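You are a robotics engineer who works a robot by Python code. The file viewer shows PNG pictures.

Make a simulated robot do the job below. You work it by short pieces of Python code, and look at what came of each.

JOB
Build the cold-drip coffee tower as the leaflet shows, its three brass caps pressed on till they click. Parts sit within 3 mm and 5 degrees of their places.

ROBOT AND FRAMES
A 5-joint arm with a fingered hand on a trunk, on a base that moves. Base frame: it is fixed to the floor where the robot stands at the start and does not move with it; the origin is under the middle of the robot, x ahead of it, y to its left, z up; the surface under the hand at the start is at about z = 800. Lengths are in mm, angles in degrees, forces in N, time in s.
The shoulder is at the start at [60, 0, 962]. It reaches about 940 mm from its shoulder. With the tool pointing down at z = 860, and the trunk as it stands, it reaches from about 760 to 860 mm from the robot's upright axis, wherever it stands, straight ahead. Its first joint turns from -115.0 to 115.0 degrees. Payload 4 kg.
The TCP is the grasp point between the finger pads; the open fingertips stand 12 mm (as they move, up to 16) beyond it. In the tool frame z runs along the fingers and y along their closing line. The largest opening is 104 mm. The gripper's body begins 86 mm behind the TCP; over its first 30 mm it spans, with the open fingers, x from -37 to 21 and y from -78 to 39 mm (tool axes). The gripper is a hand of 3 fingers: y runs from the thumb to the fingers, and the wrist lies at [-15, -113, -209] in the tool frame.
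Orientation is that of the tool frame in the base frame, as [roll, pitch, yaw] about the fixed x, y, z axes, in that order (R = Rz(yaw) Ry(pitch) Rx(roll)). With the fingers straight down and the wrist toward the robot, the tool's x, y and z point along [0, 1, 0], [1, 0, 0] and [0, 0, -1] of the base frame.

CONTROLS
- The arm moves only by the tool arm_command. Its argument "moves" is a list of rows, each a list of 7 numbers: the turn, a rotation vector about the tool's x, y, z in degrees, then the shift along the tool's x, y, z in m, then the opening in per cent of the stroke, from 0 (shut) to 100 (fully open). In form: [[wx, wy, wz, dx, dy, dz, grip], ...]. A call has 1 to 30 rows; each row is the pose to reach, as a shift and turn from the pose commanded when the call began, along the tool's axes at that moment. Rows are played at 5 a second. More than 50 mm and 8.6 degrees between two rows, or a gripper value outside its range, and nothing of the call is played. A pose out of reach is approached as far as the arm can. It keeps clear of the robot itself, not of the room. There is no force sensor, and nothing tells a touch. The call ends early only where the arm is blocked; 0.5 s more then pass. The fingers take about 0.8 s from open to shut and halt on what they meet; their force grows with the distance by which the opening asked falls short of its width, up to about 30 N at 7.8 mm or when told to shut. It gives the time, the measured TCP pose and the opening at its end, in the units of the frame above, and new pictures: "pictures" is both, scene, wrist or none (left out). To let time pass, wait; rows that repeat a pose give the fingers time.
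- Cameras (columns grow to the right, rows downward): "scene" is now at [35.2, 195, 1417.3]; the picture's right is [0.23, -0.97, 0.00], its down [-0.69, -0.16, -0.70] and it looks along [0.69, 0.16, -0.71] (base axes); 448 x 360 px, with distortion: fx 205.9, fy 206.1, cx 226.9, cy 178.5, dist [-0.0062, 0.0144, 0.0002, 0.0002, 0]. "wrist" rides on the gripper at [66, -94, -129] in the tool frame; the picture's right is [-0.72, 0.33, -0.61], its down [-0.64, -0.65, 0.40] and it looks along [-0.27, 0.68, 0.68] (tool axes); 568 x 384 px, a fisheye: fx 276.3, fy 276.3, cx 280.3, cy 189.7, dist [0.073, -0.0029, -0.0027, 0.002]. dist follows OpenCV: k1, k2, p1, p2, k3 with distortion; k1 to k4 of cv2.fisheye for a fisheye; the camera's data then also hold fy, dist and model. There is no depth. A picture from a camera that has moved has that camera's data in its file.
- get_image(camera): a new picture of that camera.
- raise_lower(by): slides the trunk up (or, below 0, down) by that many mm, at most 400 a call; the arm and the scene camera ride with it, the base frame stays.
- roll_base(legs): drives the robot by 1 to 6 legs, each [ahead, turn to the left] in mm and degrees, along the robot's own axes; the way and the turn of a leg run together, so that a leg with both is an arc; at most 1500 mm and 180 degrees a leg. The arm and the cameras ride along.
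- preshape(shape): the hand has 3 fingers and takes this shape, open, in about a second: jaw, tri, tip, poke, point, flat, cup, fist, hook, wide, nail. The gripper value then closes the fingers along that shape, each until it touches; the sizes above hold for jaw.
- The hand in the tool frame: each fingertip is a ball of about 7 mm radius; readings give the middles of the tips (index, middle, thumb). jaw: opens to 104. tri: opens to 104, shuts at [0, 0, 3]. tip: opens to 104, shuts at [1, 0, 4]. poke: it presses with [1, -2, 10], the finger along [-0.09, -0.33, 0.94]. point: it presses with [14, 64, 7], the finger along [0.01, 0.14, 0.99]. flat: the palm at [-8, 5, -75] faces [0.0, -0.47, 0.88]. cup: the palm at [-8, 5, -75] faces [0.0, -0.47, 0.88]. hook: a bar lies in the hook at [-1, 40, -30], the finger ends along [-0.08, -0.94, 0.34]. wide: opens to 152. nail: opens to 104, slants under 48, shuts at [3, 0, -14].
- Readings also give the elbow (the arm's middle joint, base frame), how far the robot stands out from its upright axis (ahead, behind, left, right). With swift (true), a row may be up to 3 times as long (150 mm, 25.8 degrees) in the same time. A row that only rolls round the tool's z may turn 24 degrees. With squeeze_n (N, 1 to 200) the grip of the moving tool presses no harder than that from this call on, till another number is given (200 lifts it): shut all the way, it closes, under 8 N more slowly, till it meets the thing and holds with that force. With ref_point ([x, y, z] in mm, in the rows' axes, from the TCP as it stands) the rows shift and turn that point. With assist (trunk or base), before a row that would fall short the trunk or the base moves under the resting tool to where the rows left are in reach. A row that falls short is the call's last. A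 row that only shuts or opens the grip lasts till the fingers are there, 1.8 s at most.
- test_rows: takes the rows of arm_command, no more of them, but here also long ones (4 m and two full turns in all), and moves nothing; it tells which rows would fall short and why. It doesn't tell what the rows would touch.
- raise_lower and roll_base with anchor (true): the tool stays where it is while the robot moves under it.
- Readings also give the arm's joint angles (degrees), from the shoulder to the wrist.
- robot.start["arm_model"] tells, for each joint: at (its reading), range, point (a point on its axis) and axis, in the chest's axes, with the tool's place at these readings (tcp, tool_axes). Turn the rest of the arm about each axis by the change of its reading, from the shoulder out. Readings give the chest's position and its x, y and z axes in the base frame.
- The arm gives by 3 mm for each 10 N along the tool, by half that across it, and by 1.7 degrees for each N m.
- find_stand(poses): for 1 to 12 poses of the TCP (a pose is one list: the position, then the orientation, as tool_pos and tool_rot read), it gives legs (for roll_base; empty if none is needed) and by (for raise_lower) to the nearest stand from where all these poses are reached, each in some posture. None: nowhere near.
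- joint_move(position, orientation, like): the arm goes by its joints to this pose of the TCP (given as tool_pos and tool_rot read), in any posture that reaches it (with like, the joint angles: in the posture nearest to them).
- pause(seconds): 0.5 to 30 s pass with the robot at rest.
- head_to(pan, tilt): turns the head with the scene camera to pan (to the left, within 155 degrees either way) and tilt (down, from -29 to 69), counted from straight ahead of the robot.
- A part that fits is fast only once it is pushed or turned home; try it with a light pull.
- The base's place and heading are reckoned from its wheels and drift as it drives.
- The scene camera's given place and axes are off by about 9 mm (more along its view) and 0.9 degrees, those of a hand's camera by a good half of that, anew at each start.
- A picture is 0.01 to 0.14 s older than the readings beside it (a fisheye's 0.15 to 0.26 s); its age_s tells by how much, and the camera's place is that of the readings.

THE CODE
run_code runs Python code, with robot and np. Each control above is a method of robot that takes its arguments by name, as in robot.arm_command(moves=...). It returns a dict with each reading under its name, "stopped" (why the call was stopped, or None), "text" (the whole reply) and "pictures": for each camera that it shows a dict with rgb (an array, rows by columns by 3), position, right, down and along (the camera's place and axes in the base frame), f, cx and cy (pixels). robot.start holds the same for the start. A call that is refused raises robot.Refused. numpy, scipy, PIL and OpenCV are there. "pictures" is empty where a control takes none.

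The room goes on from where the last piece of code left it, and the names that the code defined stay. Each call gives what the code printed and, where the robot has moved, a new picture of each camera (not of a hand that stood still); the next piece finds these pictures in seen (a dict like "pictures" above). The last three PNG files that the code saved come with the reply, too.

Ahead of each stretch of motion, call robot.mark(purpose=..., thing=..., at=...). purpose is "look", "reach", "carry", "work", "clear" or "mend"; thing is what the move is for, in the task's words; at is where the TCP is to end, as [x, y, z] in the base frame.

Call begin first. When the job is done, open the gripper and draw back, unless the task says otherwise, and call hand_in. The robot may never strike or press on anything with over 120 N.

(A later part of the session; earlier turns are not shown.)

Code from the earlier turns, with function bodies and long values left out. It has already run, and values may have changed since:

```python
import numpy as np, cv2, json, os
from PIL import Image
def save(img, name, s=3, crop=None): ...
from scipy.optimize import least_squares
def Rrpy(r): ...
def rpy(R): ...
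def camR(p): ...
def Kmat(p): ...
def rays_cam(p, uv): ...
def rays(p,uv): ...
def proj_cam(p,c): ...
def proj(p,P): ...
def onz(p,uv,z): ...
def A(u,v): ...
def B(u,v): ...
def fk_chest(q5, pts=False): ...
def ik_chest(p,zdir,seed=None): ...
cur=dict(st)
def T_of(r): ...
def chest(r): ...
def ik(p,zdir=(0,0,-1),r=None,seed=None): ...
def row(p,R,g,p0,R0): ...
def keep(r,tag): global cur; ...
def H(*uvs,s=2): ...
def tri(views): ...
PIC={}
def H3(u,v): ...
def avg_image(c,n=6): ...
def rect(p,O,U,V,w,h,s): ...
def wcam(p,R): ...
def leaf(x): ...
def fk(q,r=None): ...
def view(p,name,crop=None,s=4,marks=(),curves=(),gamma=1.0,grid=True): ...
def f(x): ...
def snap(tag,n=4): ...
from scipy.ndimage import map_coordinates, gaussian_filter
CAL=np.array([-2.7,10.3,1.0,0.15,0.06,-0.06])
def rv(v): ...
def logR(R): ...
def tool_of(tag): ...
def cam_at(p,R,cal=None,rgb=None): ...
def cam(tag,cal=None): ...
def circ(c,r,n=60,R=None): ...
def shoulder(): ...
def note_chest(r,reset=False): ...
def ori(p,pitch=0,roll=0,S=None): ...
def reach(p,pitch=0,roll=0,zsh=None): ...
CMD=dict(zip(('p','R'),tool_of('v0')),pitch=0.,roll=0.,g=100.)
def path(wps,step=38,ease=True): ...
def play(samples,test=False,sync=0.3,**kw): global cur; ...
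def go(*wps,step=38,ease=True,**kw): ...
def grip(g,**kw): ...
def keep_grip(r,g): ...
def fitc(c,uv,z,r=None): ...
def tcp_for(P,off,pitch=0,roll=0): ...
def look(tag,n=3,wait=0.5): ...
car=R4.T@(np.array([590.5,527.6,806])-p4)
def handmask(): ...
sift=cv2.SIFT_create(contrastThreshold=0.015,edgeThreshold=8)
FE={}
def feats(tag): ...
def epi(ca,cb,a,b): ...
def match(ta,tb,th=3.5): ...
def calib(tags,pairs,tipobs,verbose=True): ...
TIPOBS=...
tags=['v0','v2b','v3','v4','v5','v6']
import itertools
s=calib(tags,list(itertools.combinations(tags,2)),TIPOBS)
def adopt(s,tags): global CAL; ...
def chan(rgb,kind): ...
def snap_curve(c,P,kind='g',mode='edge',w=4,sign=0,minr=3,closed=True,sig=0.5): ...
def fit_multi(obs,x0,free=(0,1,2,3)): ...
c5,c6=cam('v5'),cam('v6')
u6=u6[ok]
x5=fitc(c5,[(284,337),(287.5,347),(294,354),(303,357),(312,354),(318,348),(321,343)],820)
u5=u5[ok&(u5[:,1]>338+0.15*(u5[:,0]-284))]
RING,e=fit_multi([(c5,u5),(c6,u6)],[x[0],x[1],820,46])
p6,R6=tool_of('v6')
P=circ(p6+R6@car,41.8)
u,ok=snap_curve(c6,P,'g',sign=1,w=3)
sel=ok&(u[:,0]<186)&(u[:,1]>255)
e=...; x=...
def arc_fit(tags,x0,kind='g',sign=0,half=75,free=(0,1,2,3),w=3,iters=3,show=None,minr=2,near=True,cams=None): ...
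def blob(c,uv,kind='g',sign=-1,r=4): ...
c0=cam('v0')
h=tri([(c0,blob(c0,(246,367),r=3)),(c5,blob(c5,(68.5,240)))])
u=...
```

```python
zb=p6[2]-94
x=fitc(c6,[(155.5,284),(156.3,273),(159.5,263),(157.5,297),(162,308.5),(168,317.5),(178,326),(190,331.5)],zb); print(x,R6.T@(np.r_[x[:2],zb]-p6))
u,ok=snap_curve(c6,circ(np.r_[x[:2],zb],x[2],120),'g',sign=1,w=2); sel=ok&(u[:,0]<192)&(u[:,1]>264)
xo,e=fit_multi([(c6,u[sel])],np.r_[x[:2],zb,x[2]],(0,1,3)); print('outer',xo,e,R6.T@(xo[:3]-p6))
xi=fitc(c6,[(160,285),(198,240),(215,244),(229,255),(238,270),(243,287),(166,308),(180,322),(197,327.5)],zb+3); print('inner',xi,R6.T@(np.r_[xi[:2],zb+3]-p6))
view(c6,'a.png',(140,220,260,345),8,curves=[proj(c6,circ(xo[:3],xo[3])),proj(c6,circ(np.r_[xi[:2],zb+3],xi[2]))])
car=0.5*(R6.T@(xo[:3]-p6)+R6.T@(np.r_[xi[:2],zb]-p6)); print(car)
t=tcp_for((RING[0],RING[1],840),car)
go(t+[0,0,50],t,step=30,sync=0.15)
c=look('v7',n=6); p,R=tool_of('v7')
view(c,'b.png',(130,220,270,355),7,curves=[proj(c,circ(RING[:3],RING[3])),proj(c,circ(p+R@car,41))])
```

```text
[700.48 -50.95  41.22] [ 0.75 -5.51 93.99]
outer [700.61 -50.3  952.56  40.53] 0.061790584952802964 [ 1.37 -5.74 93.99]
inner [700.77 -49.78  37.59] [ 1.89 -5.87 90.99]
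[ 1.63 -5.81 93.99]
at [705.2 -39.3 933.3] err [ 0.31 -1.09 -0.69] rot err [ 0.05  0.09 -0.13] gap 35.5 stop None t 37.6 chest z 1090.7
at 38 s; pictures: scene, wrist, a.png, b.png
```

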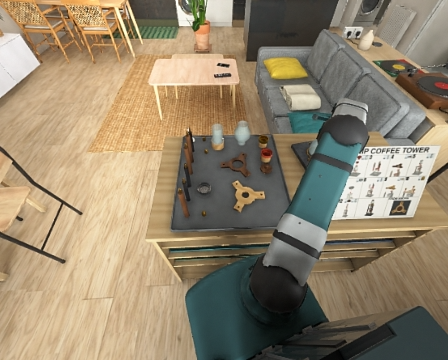

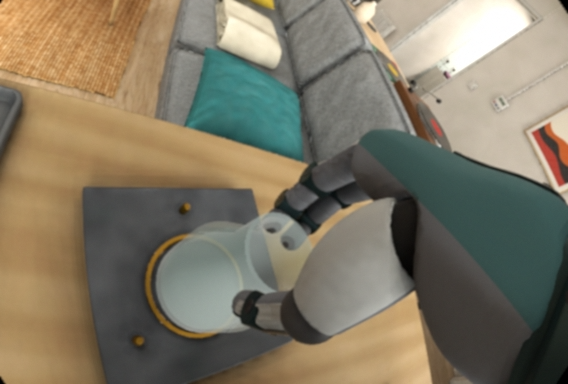

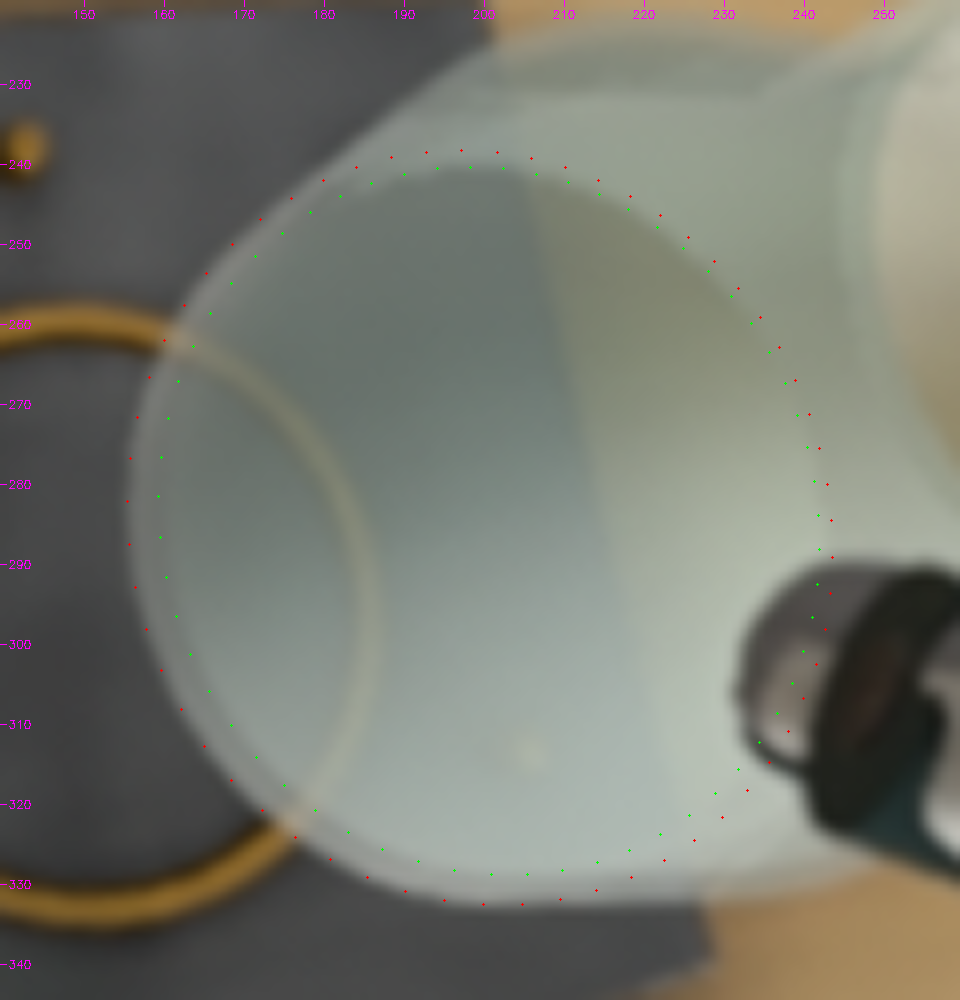

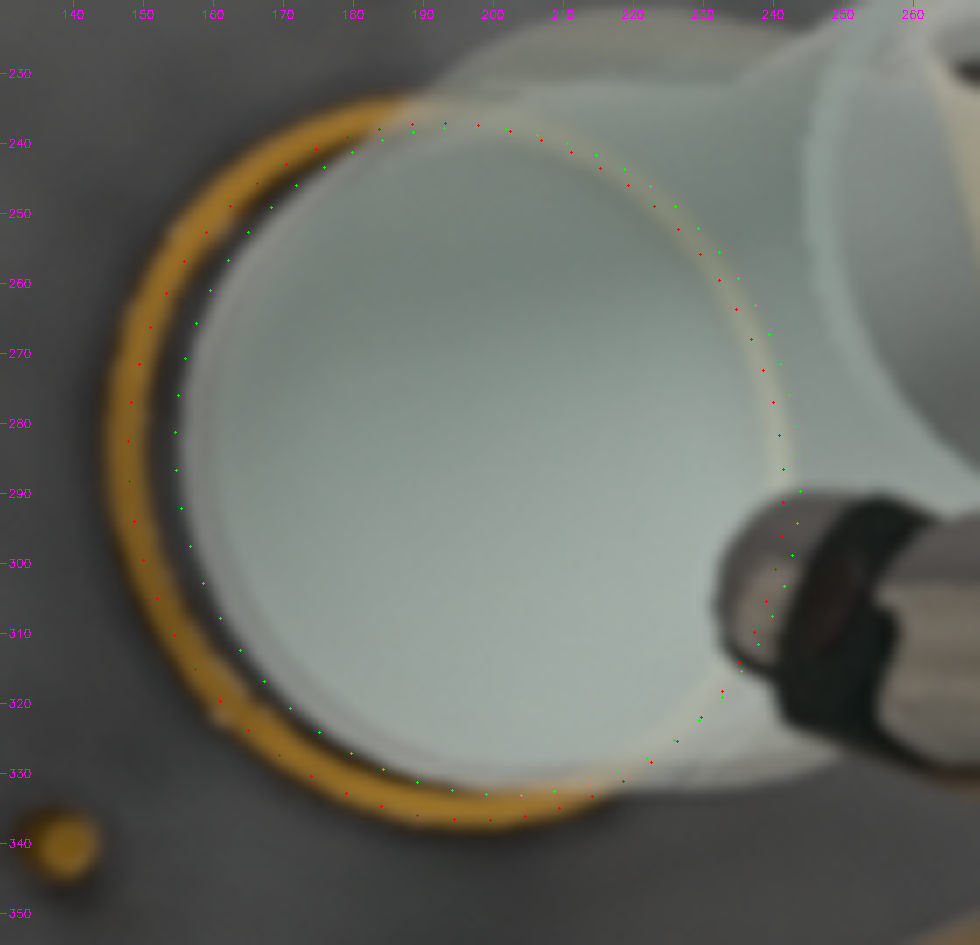

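```python
u7,ok=snap_curve(c,circ(RING[:3],RING[3]),'y','ridge',w=5,minr=8); u7=u7[ok]
x7,e=fit_multi([(c,u7)],RING,(0,1,3)); print(x7,e,len(u7))
x7b,e=fit_multi([(c,u7),(c6,u6),(c5,u5)],RING); print(x7b,e)
print('carafe bottom',p+R@car)
for dz in (-7,-9,-11):
    xr=fitc(c6,[(245,247),(247,232),(254,220),(264,213),(276,211.5),(290,217),(302,229),(310,246),(247,264),(253,279)],p6[2]-dz); print(xr,R6.T@(np.r_[xr[:2],p6[2]-dz]-p6))
view(c6,'a.png',(230,195,330,305),8)
```

```text
[701.91 -33.58 830.62  44.16] 0.3087268931357499 52
[701.09 -33.7  830.79  44.14] 0.4965361045481923
carafe bottom [700.85 -34.1  839.88]
[704.9 -57.4  25.4] [-2.45  1.81 -7.  ]
[704.32 -55.75  24.99] [-1.36  0.45 -9.  ]
[703.74 -54.1   24.57] [ -0.28  -0.91 -11.  ]
at 38 s; pictures: a.png
```

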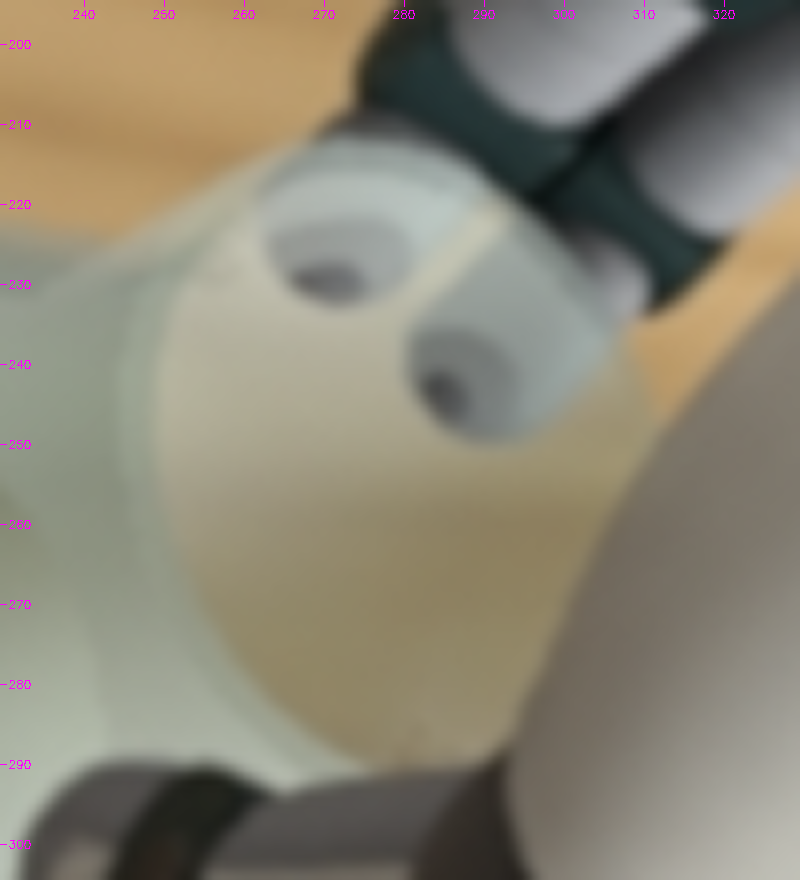

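```python
t=CMD['p']+np.r_[x7[:2]-(p+R@car)[:2],0]; t[2]=CMD['p'][2]-(p+R@car)[2]+826
robot.mark(purpose='carry',thing='carafe',at=t.tolist())
go(np.r_[t[:2],t[2]+8],t,step=7,ease=False,sync=0)
c=look('v8',n=4); p,R=tool_of('v8'); print(p,cur['fingertips'])
u8,ok=snap_curve(c,circ(RING[:3],RING[3]),'y','ridge',w=5,minr=8); print(fit_multi([(c,u8[ok])],RING,(0,1,3)))
view(c,'b.png',(130,220,270,355),7,curves=[proj(c,circ(p+R@car,40.5))])
```

```text
at [706.8 -38.3 920.7] err [ 0.8  -0.45  0.69] rot err [ 0.12 -0.19 -0.1 ] gap 36.3 stop None t 38.9 chest z 1090.7
[706.39 -37.92 920.7 ] [[5.6, 24.1, 3.9], [-10.2, 23.1, 3.9], [-0.3, -29.4, 3.3]]
(array([702.16, -33.72, 830.62,  44.26]), np.float64(0.18504850246165633))
at 39 s; pictures: scene, wrist, b.png
```

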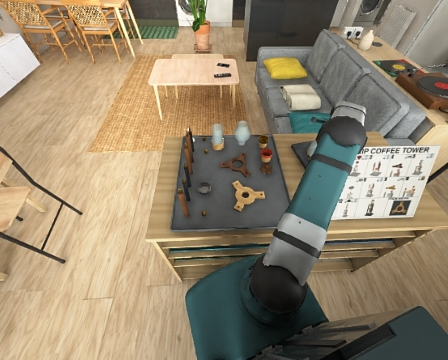

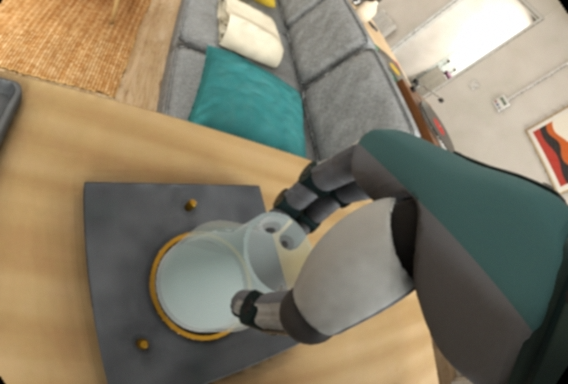

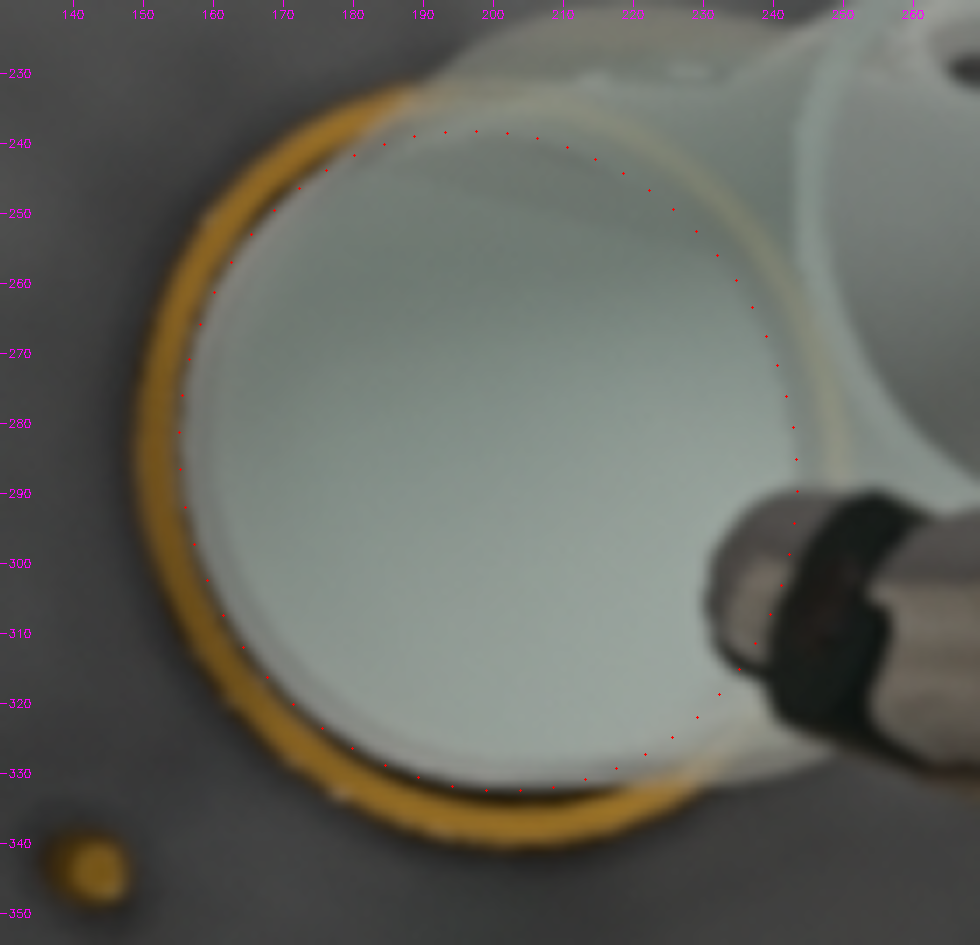

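```python
p=CMD['p'].copy()
robot.mark(purpose='clear',thing='carafe',at=(p+[0,0,60]).tolist())
grip(70)
go(p+[0,0,70],step=30,sync=0.15)
c=look('v9',n=4)
view(c,'a.png',(90,190,290,370),6,curves=[proj(c,circ((702,-33.7,934),24))])
c5=cam('v5'); view(c5,'b.png',(70,185,210,380),6)
for z in (850,860,870,880): print(z,fitc(c5,[(124,290),(128,276),(138,267.5),(150,265),(129,305),(140,313),(152,315)],z))
```

```text
gap 75.5 tips [[6.2, 44.4, 3.2], [-10.6, 42.9, 3.7], [0.0, -44.3, 3.2]] pos [706.8, -38.1, 920.8] [179.9, -0.2, 58.8] None
at [706.2 -38.1 991.5] err [ 0.2  -0.25  1.49] rot err [ 0.12 -0.19 -0.11] gap 75.5 stop None t 42.1 chest z 1090.7
850 [682.63 224.1   29.47]
860 [680.92 225.79  28.6 ]
870 [679.2  227.48  27.73]
880 [677.48 229.17  26.87]
at 43 s; pictures: scene, wrist, a.png, b.png
```

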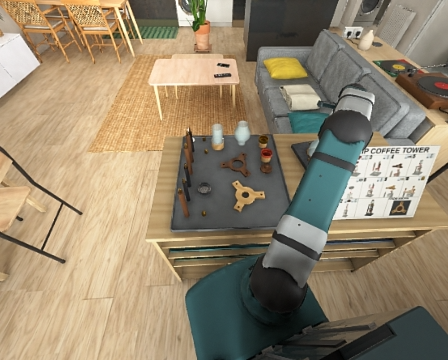

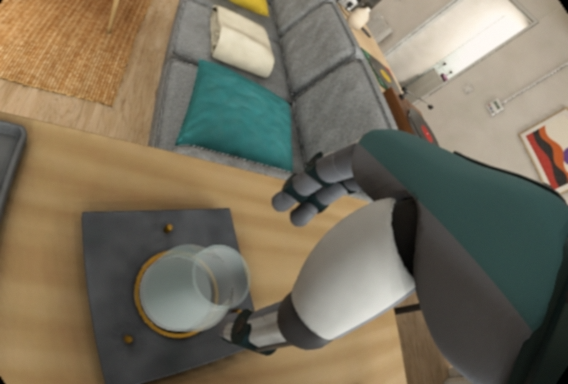

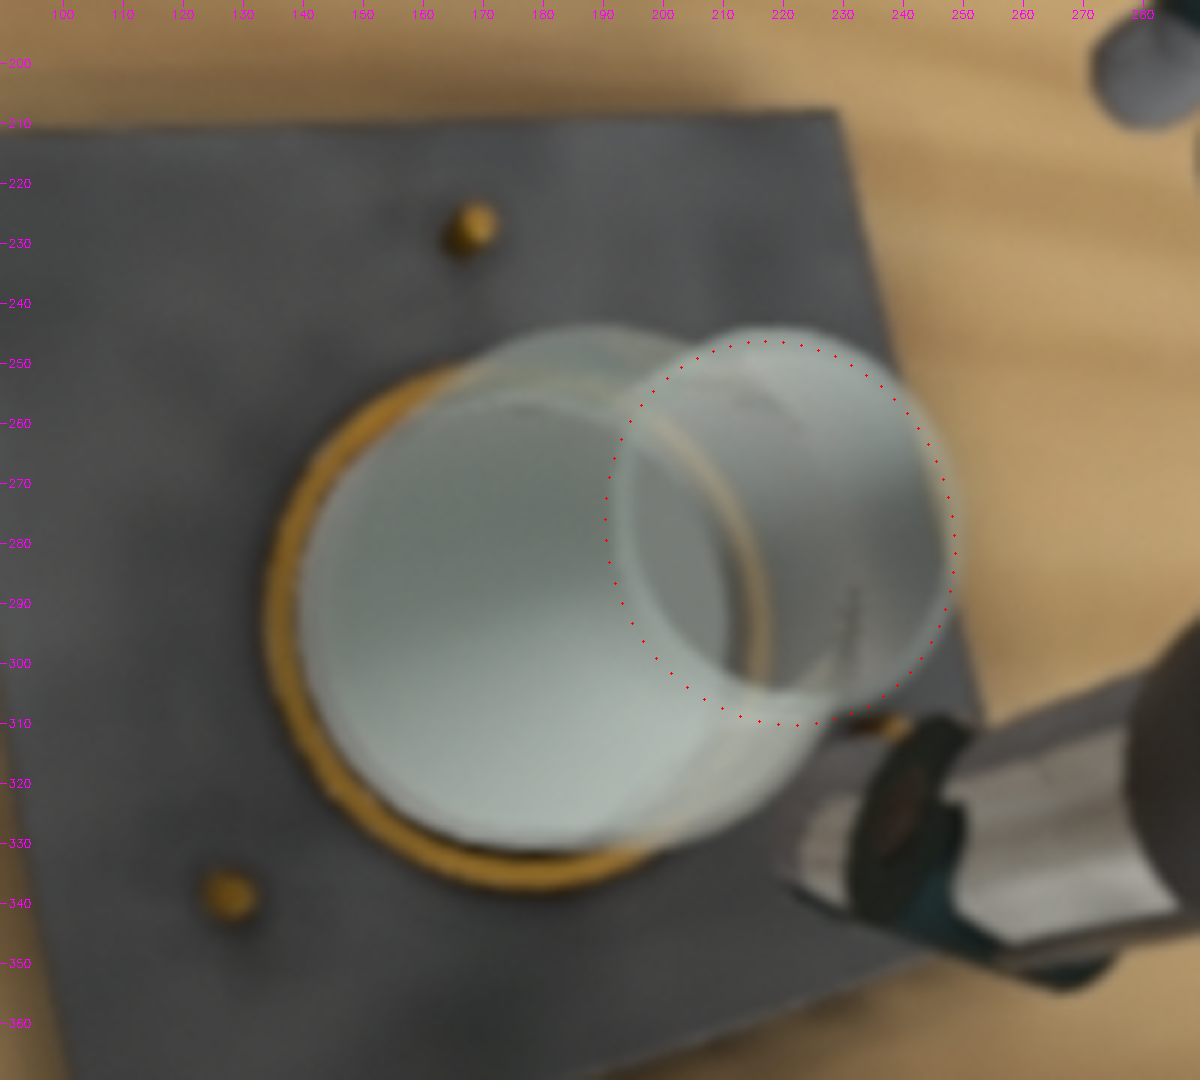

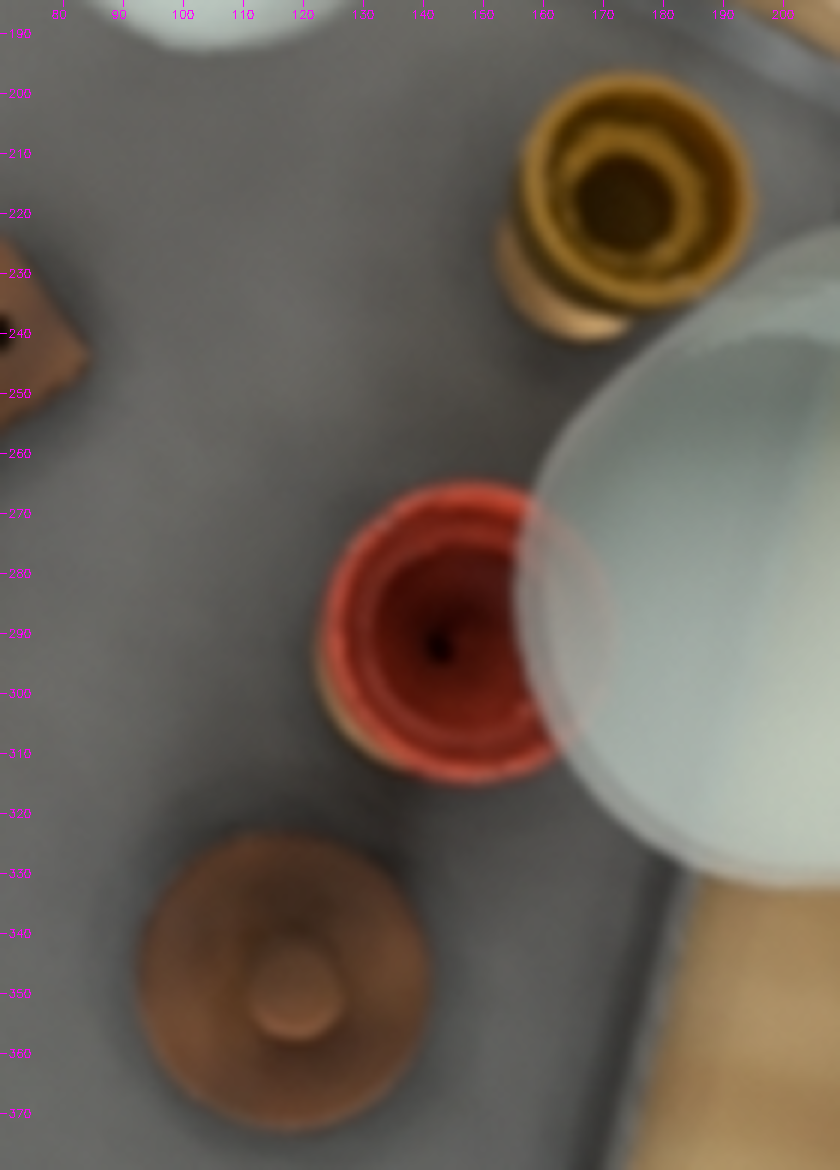

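```python
robot.mark(purpose='reach',thing='red funnel',at=[680,228,860])
go((695,120,1000),dict(p=(680,228,940),g=78),step=40,sync=0.15)
c=look('v10',n=4)
view(c,'a.png',(110,190,290,384),6,curves=[proj(c,circ((680,226.6,865),28.2))])
```

```text
at [678.4 227.6 939.9] err [-1.6 -0.4 -0.1] rot err [-0.29  0.06  0.07] gap 83.0 stop None t 45.2 chest z 1090.7
at 46 s; pictures: scene, wrist, a.png
```

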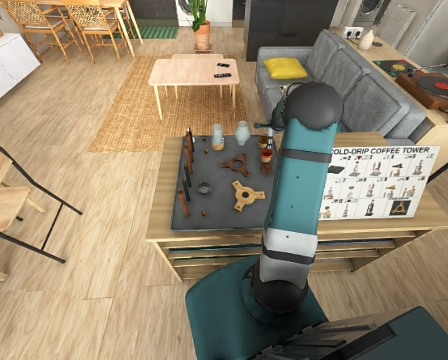

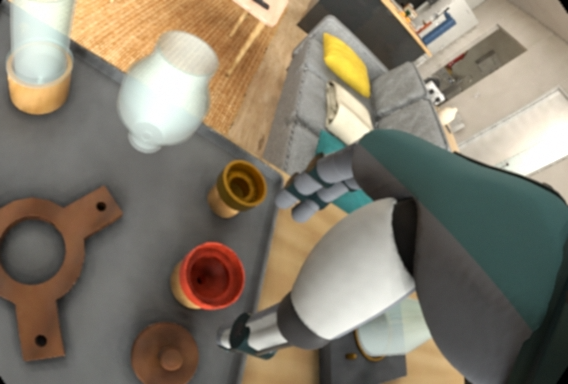

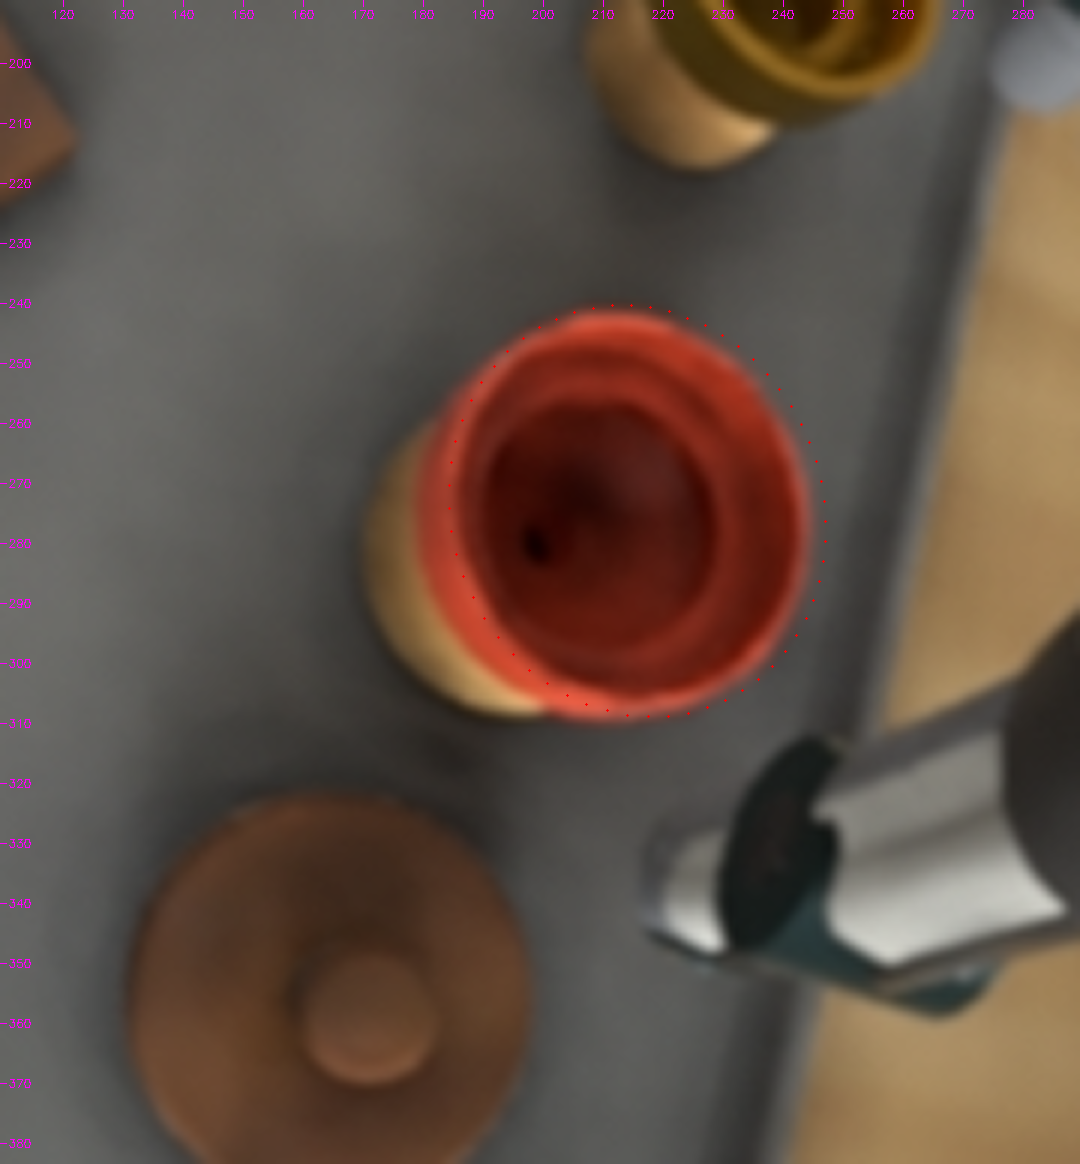

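```python
def recal(tags,pairs=None,verbose=True):
    for t in tags: PIC[t].pop('pose',None)
    s=calib(tags,pairs or list(itertools.combinations(tags,2)),TIPOBS,verbose); adopt(s,tags); return s
tags=['v0','v2b','v3','v4','v5','v6','v7','v8','v9','v10']
s=recal(tags)
c5,c6,c10=cam('v5'),cam('v6'),cam('v10')
a=[(124,290),(128,276),(138,267.5),(150,265),(129,305),(140,313),(152,314.7),(160,311.5),(157,266.5)]
b=[(244.5,276),(241,261),(232,249),(221,242.5),(211,241),(200,244),(243,289),(237,301),(226,307.5),(186,275),(190,291),(200,303),(189,256)]
F,e=fit_multi([(c5,a),(c10,b)],[680,226,862,28]); print('rim',F,e)
for dz in (8,11,14): print(dz,fitc(c10,[(179,275),(181,287),(186,297),(193,304),(203,308.5),(181,262)],F[2]-dz,F[3]))
print('holder',fitc(c10,[(170.5,282),(172,272),(177,263),(173,294),(180,303),(191,308.3)],809))
RING,e=fit_multi([(cam('v7'),u7),(c6,u6),(c5,u5),(cam('v8'),u8[snap_curve(cam('v8'),circ(RING[:3],RING[3]),'y','ridge',w=5,minr=8)[1]])],RING); print('ring',RING,e)
c9=cam('v9')
for z in (932,935,938): print(z,fitc(c9,[(218,244),(232,247.5),(242,256),(249.7,275),(248,291),(240,302.5),(191.5,277),(196,292),(205,303),(198,254)],z))
```

```text
{('v0', 'v2b'): 92, ('v0', 'v3'): 170, ('v0', 'v4'): 139, ('v0', 'v5'): 131, ('v0', 'v6'): 11, ('v0', 'v10'): 49, ('v2b', 'v3'): 179, ('v2b', 'v4'): 207, ('v2b', 'v5'): 9, ('v2b', 'v10'): 9, ('v3', 'v4'): 302, ('v5', 'v6'): 180, ('v5', 'v7'): 145, ('v5', 'v8'): 124, ('v5', 'v9'): 165, ('v5', 'v10'): 235, ('v6', 'v7'): 289, ('v6', 'v8'): 273, ('v6', 'v9'): 367, ('v6', 'v10'): 39, ('v7', 'v8'): 367, ('v7', 'v9'): 325, ('v7', 'v10'): 31, ('v8', 'v9'): 287, ('v8', 'v10'): 27, ('v9', 'v10'): 22}
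cal [-3.01 11.11 -0.52 -0.08 -0.32  0.34] sd [0.89 1.92 1.82 0.14 0.13 0.13]
[[-0.43 -0.15  0.24  0.05 -0.1  -0.02]
 [ 0.43  0.67 -0.4  -0.03  0.06 -0.01]
 [-0.38 -0.03 -0.2  -0.02  0.   -0.07]
 [ 0.29 -0.57  0.36 -0.02  0.08  0.04]
 [ 0.15 -0.03 -0.12  0.03 -0.05  0.02]
 [ 0.44  0.22 -0.16  0.    0.06 -0.02]
 [-0.33 -0.34  0.22  0.02 -0.06  0.07]
 [-0.32 -0.14  0.13  0.01  0.03 -0.01]
 [-0.    0.15 -0.03 -0.06  0.03  0.01]
 [ 0.15  0.21 -0.04  0.03 -0.03 -0.01]]
tips [ 0.35  0.1  -0.51 -0.12  0.6  -0.56  0.37 -0.11 -0.27  0.22]
rim [681.41 226.32 861.36  27.9 ] 0.6324018045728855
8 [680.09 227.43  27.9 ]
11 [680.74 226.65  27.9 ]
14 [681.4  225.88  27.9 ]
holder [683.04 223.84  26.28]
ring [702.44 -34.35 829.85  44.14] 0.3330344902800768
932 [704.2  -35.92  24.64]
935 [703.63 -34.43  24.25]
938 [703.07 -32.93  23.86]
at 46 s; pictures: none, as the robot has not moved
```

```python
t=tcp_for((681.6,225.8,855.5),(-2,-1,3.5))
robot.mark(purpose='reach',thing='red funnel',at=t.tolist())
go(t,step=28,sync=0.15)
grip(35,squeeze_n=10)
c=look('v11',n=3); p,R=tool_of('v11'); print(p,cur['fingertips'],cur['finger_gap'])
view(c,'a.png',(190,170,340,340),6,curves=[proj(c,circ(F[:3],F[3]))],marks=[proj(c,p+np.array(cur['fingertips'])@R.T)])
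```

```text
at [681.5 227.1 857.7] err [-1.46 -0.47 -1.3 ] rot err [-0.2   0.04  0.06] gap 83.0 stop None t 47.0 chest z 1090.7
gap 47.2 tips [[5.9, 30.8, 3.8], [-11.1, 31.7, 4.4], [0.5, -32.3, 2.9]] pos [683.8, 227.6, 860.8] [179.8, 0.1, 79.1] None
[683.46 227.23 860.77] [[5.9, 30.8, 3.8], [-11.1, 31.7, 4.4], [0.5, -32.3, 2.9]] 47.2
at 49 s; pictures: scene, wrist, a.png
```

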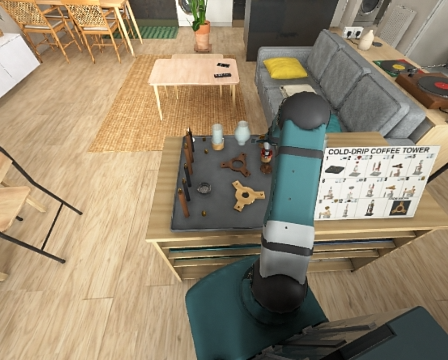

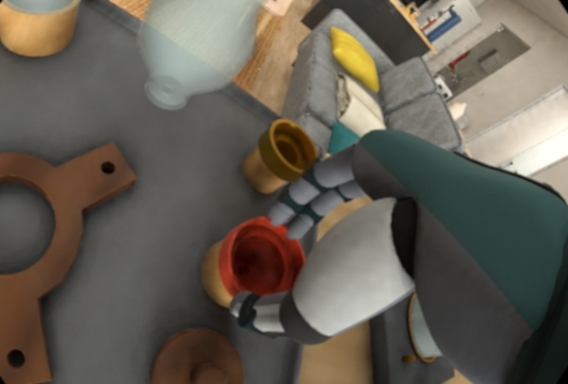

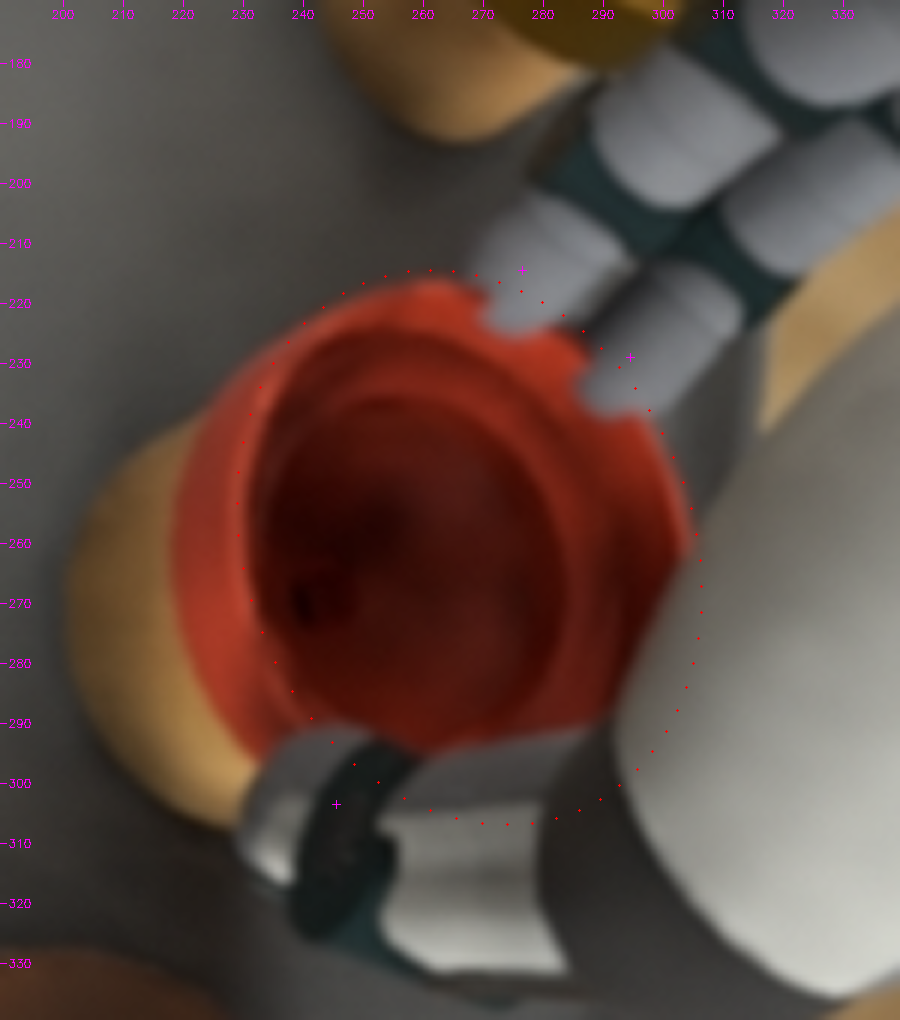

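```python
robot.mark(purpose='carry',thing='red funnel',at=[703,-34,947])
p=CMD['p'].copy()
go(p+[0,0,62],step=22,sync=0.1)
c=look('v12',n=3); p,R=tool_of('v12'); print(p,cur['fingertips'],cur['finger_gap'])
p11,R11=tool_of('v11'); fun=R11.T@(F[:3]-p11); print(fun)
view(c,'a.png',(160,170,340,340),6,curves=[proj(c,circ(p+R@fun,F[3]))],marks=[proj(c,p+np.array(cur['fingertips'])@R.T)])
```

```text
at [682.2 226.2 922.1] err [-0.55 -1.3   1.29] rot err [-0.12 -0.08  0.16] gap 35.0 stop None t 50.5 chest z 1090.7
[682.23 226.57 921.45] [[6.0, 25.2, 3.7], [-11.0, 25.4, 4.1], [0.0, -25.9, 2.8]] 34.7
[-1.28 -1.83 -0.59]
at 51 s; pictures: scene, wrist, a.png
```

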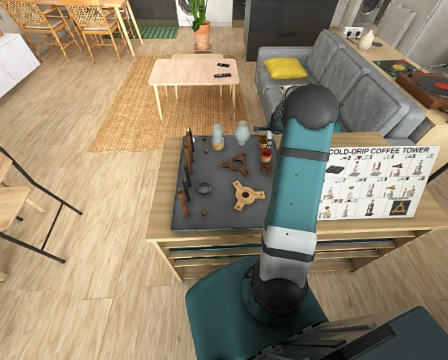

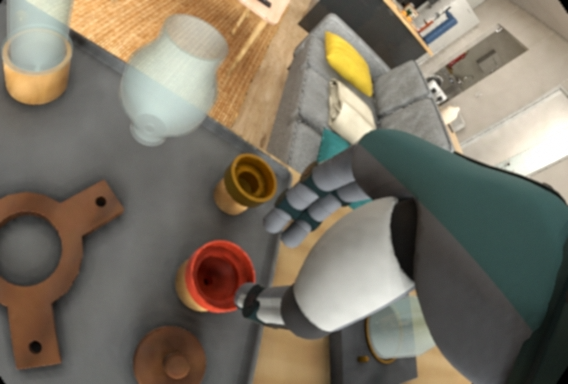

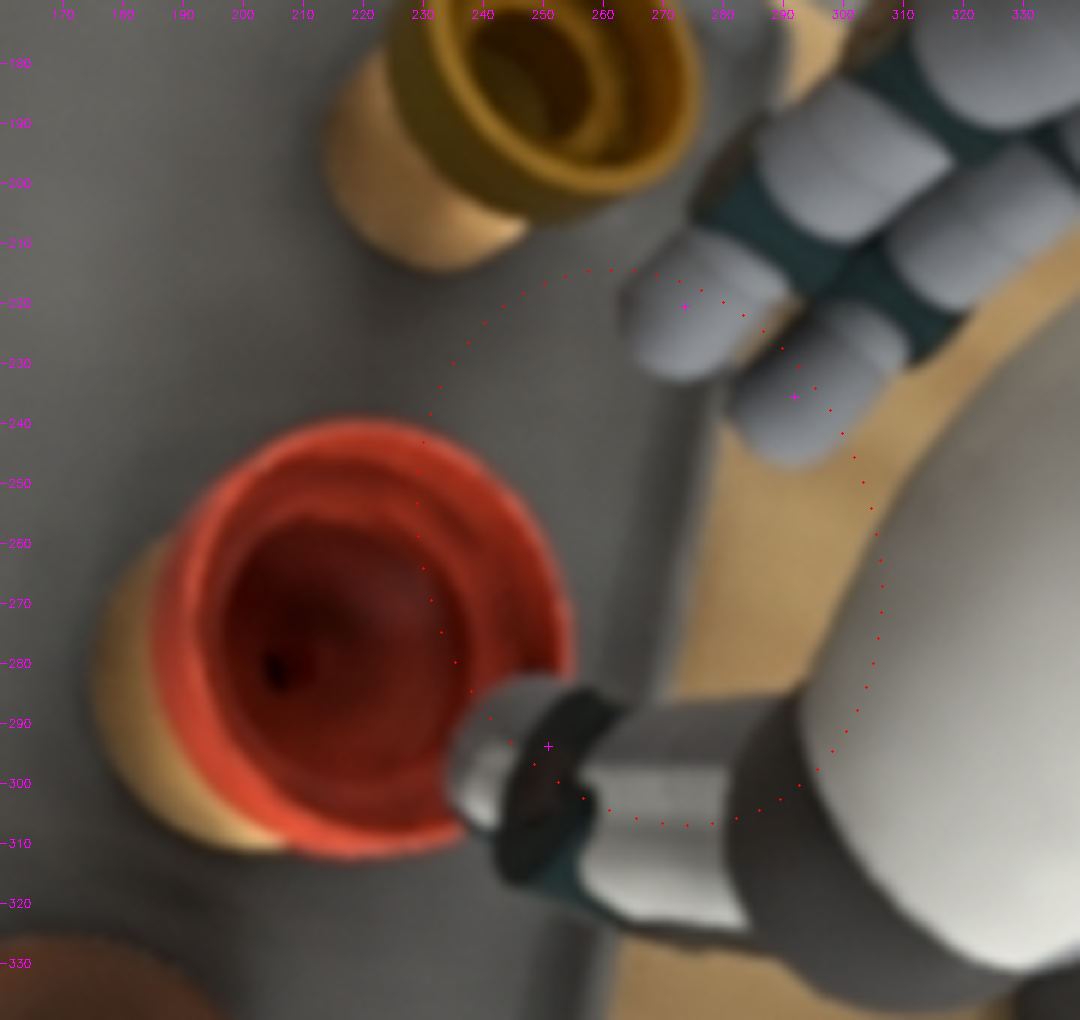

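```python
tags=['v0','v2b','v3','v4','v5','v6','v7','v8','v9','v10','v11','v12']
TIPOBS+= [((6,25.2,3.7),(273.5,222),1.2),((-11,25.4,4.1),(291.3,236.3),1.2)]
s=recal(tags,[k for k in itertools.combinations(tags,2)],verbose=False); print(CAL)
def side_sel(c,x,P,half,near):
    d=c['position'][:2]-x[:2]; d/=np.linalg.norm(d); q=P[:,:2]-x[:2]; q/=np.linalg.norm(q,axis=1,keepdims=True)
    return (q@d)*(1 if near else -1)>=np.cos(np.radians(half))-1e-9
def occluded(tag,uv):
    "rough hand outline in the wrist picture"
    tips=np.array(PIC[tag]['r']['fingertips']); ct=cam_at(np.zeros(3),np.eye(3)); T=proj(ct,tips)
    def seg(p,a,b):
        a=np.array(a,float);b=np.array(b,float); t=np.clip(((p-a)@(b-a))/((b-a)@(b-a)),0,1); return np.linalg.norm(p-a-t[:,None]*(b-a),axis=1)
    o=(seg(uv,T[0],(350,160))<17)|(seg(uv,T[1],(360,185))<17)|(seg(uv,T[2]+[-4,5],(310,315))<25)
    body=np.array([(288,290),(300,255),(325,222),(350,203),(350,140),(568,140),(568,384),(288,350)],np.float32)
    return o|np.array([cv2.pointPolygonTest(body,(float(u),float(v)),False)>=0 for u,v in uv])
def stack_fit(tags,xy,circles,iters=3,show=None,w=3,verbose=True,cams=None):
    "circles: dict(z,r,near,half,kind,sign,fz,fr,minr); one shared upright axis"
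    xy=np.array(xy,float); cs=[dict(c) for c in circles]; cams=cams or [cam(t) for t in tags]
    for it in range(iters):
        obs=[]
        for k,C in enumerate(cs):
            for t,c in zip(tags,cams):
                if t in C.get('skip',()): continue
                P=circ(np.r_[xy,C['z']],C['r'],72)
                u,ok=snap_curve(c,P,C.get('kind','g'),sign=C.get('sign',0),w=w if it==0 else 1.8,minr=C.get('minr',2))
                ok&=side_sel(c,xy,P,C.get('half',80),C['near'])&~occluded(t,u)
                if 'keep' in C: ok&=C['keep'](t,u)
                if ok.sum()>3: obs.append((k,t,c,u[ok]))
        idx=[(k,key) for k,C in enumerate(cs) for key in 'zr' if C.get('f'+key,True)]
        def f(y):
            v=[dict(z=C['z'],r=C['r']) for C in cs]
            for (k,key),a in zip(idx,y[2:]): v[k][key]=a
            return np.concatenate([np.linalg.norm(onz(c,u,v[k]['z'])[:,:2]-y[:2],axis=1)-v[k]['r'] for k,t,c,u in obs])
        s=least_squares(f,np.r_[xy,[cs[k][key] for k,key in idx]],loss='soft_l1',f_scale=0.4); xy=s.x[:2]
        for (k,key),a in zip(idx,s.x[2:]): cs[k][key]=a
    if verbose: print('xy',xy,[(round(float(C['z']),1),round(float(C['r']),1)) for C in cs],'rms',np.sqrt(np.mean(s.fun**2)).round(2),[(k,t,len(u)) for k,t,c,u in obs])
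    if show:
        ims=[]
        for t,c in zip(tags,cams):
            cur_=[proj(c,circ(np.r_[xy,C['z']],C['r'],48)) for C in cs]; al=np.vstack(cur_); m=(al.min(0)+al.max(0))/2; h=max(16,np.ptp(al,axis=0).max()*0.62)
            pts=[u for k,tt,_,u in obs if tt==t]
            a=view(c,None,(m[0]-h,m[1]-h,m[0]+h,m[1]+h),max(2,int(round(220/h))),curves=[al,np.vstack(pts) if pts else al[:1]],grid=False); b=np.zeros((480,480,3),np.uint8); b[:min(480,a.shape[0]),:min(480,a.shape[1])]=a[:480,:480]; ims.append(b)
        Image.fromarray(np.hstack(ims)).save(show)
    return xy,cs
kp=lambda t,u:(u[:,0]<154) if t=='v5' else np.ones(len(u),bool)
xy,cs=stack_fit(['v10','v11','v12'],(683,224.5),[dict(z=857,r=28.3,near=False,half=100,kind='r',sign=1),dict(z=843,r=28.3,near=True,half=70,kind='r',sign=1),dict(z=809,r=26,near=True,half=70,kind='y',sign=1,fz=False)],show='a.png')
xy2,cs2=stack_fit(['v3','v4','v5','v10','v11','v12'],(789,222),[dict(z=862,r=27,near=False,half=100,kind='y',sign=1,skip=('v4','v11')),dict(z=809,r=22,near=True,half=60,kind='y',sign=1)],w=5,show='b.png')
```

```text
[-3.03 11.61 -0.18 -0.09 -0.28  0.4 ]
xy [683.36 224.3 ] [(855.9, 28.4), (843.3, 28.0), (809.0, 25.1)] rms 0.26 [(0, 'v10', 40), (0, 'v11', 5), (0, 'v12', 24), (1, 'v10', 28), (1, 'v11', 17), (1, 'v12', 28), (2, 'v10', 28), (2, 'v11', 21), (2, 'v12', 28)]
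xy [783.17 226.32] [(859.8, 25.9), (810.7, 20.8)] rms 0.3 [(0, 'v5', 40), (0, 'v10', 40), (0, 'v12', 40), (1, 'v5', 24), (1, 'v10', 24), (1, 'v11', 24), (1, 'v12', 24)]
at 51 s; pictures: a.png
```

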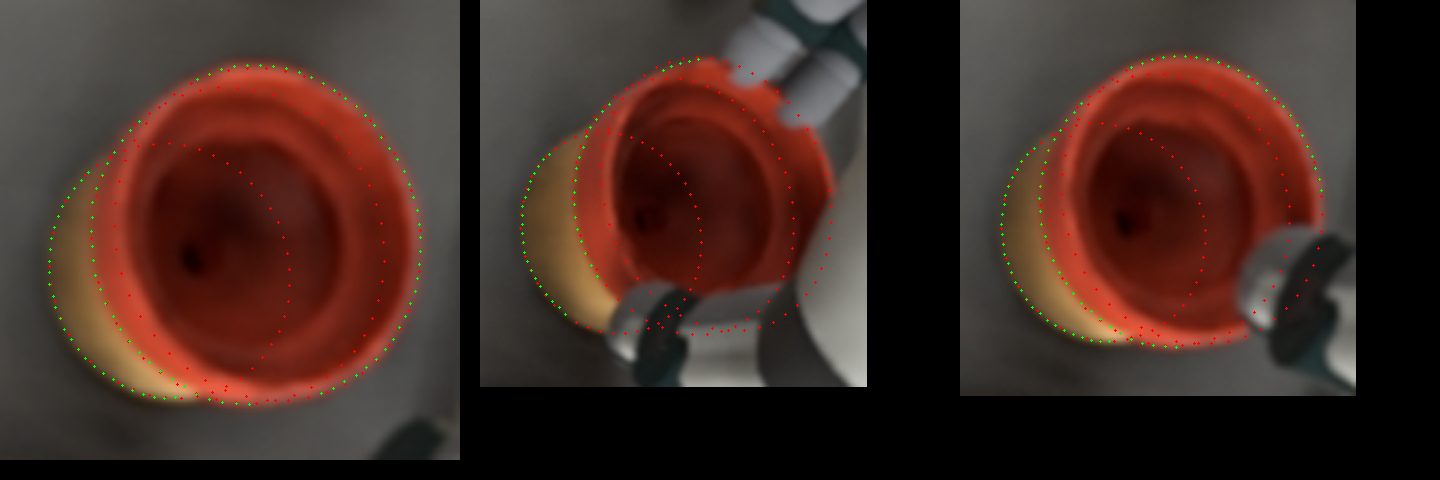

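```python
t=tcp_for((683.4,224.3,847.8),(-2,-0.5,3.5))
robot.mark(purpose='mend',thing='red funnel',at=t.tolist())
go(dict(p=t+[0,0,28],g=76),t,step=16,sync=0.1)
grip(35,squeeze_n=12)
c=look('v13',n=3,wait=0); p,R=tool_of('v13'); print(p,cur['fingertips'],cur['finger_gap'])
view(c,'a.png',(190,170,340,340),6,curves=[proj(c,circ((683.4,224.3,855.9),28.3))],marks=[proj(c,p+np.array(cur['fingertips'])@R.T)])
```

```text
at [686.  226.2 851.2] err [ 1.72  0.03 -0.1 ] rot err [-0.1   0.02  0.26] gap 80.6 stop None t 52.7 chest z 1090.7
gap 46.7 tips [[5.7, 30.5, 3.8], [-11.0, 30.6, 4.7], [0.4, -33.4, 2.4]] pos [686.2, 226.1, 851.4] [179.9, 0.1, 79.1] None
[685.83 226.53 851.79] [[5.7, 30.5, 3.8], [-11.0, 30.6, 4.7], [0.4, -33.4, 2.4]] 46.7
at 54 s; pictures: scene, wrist, a.png
```

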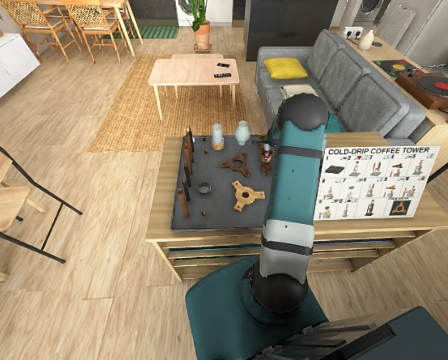

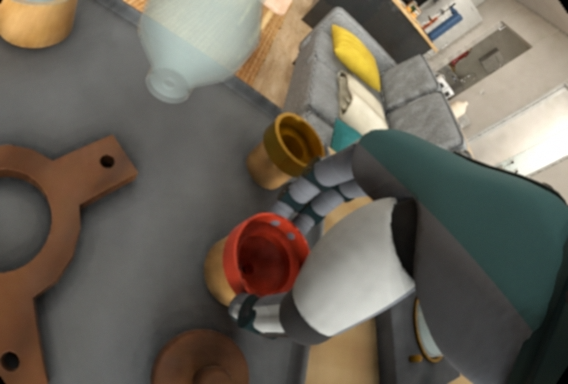

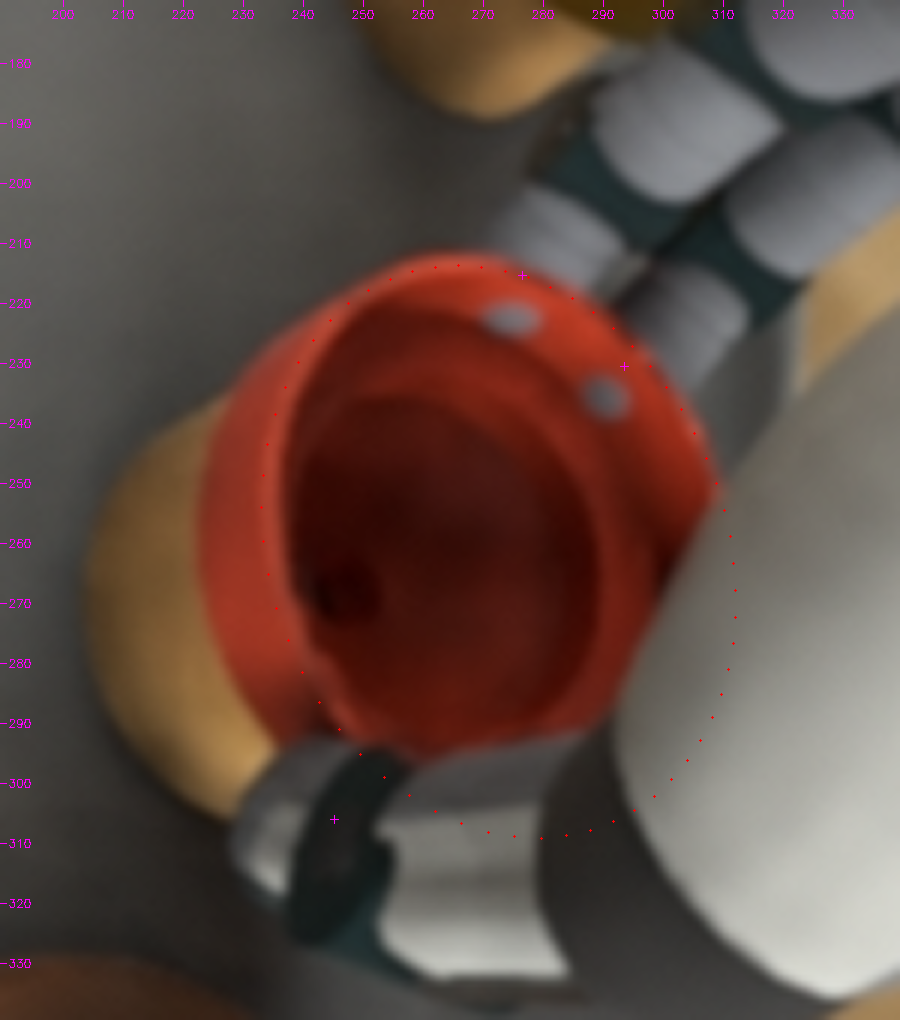

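```python
p13,R13=tool_of('v13'); c13=cam('v13')
for uv in [(275,222.5),(290.5,236)]:
    for z in (845,848,851): print(uv,z,np.linalg.norm(onz(c13,uv,z)[0,:2]-[683.4,224.3]).round(1))
robot.mark(purpose='carry',thing='red funnel',at=[703,-34,941])
p=CMD['p'].copy()
go(p+[0,0,55],step=22,sync=0.1)
print(cur['fingertips'])
assert cur['finger_gap']>43
go((690,170,1000),(704,-34,1005),step=40,sync=0.1)
c=look('v14',n=4); p,R=tool_of('v14'); print(p,cur['fingertips'],cur['finger_gap'])
fun=R13.T@(np.array([683.4,224.3,855.9])-p13); print(fun)
view(c,'a.png',(120,190,340,360),5,curves=[proj(c,circ(p+R@fun,28.3)),proj(c,circ((702.6,-34.3,936),24.2))])
```

```text
(275, 222.5) 845 30.0
(275, 222.5) 848 28.0
(275, 222.5) 851 26.0
(290.5, 236) 845 30.2
(290.5, 236) 848 27.5
(290.5, 236) 851 24.7
at [685.4 227.6 905.4] err [ 0.95  1.43 -0.89] rot err [-0.12 -0.08  0.25] gap 46.3 stop None t 55.3 chest z 1090.7
[[6.9, 29.8, 4.3], [-10.6, 30.1, 3.8], [-0.5, -33.1, 2.8]]
at [ 705.4  -32.3 1002.4] err [ 1.4  1.7 -2.6] rot err [0.1  0.17 0.21] gap 46.6 stop None t 57.7 chest z 1090.7
[ 704.72  -32.39 1003.36] [[6.1, 29.9, 3.2], [-10.6, 30.1, 3.8], [1.1, -32.9, 3.3]] 46.6
[-2.66 -1.96 -4.11]
at 58 s; pictures: scene, wrist, a.png
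```

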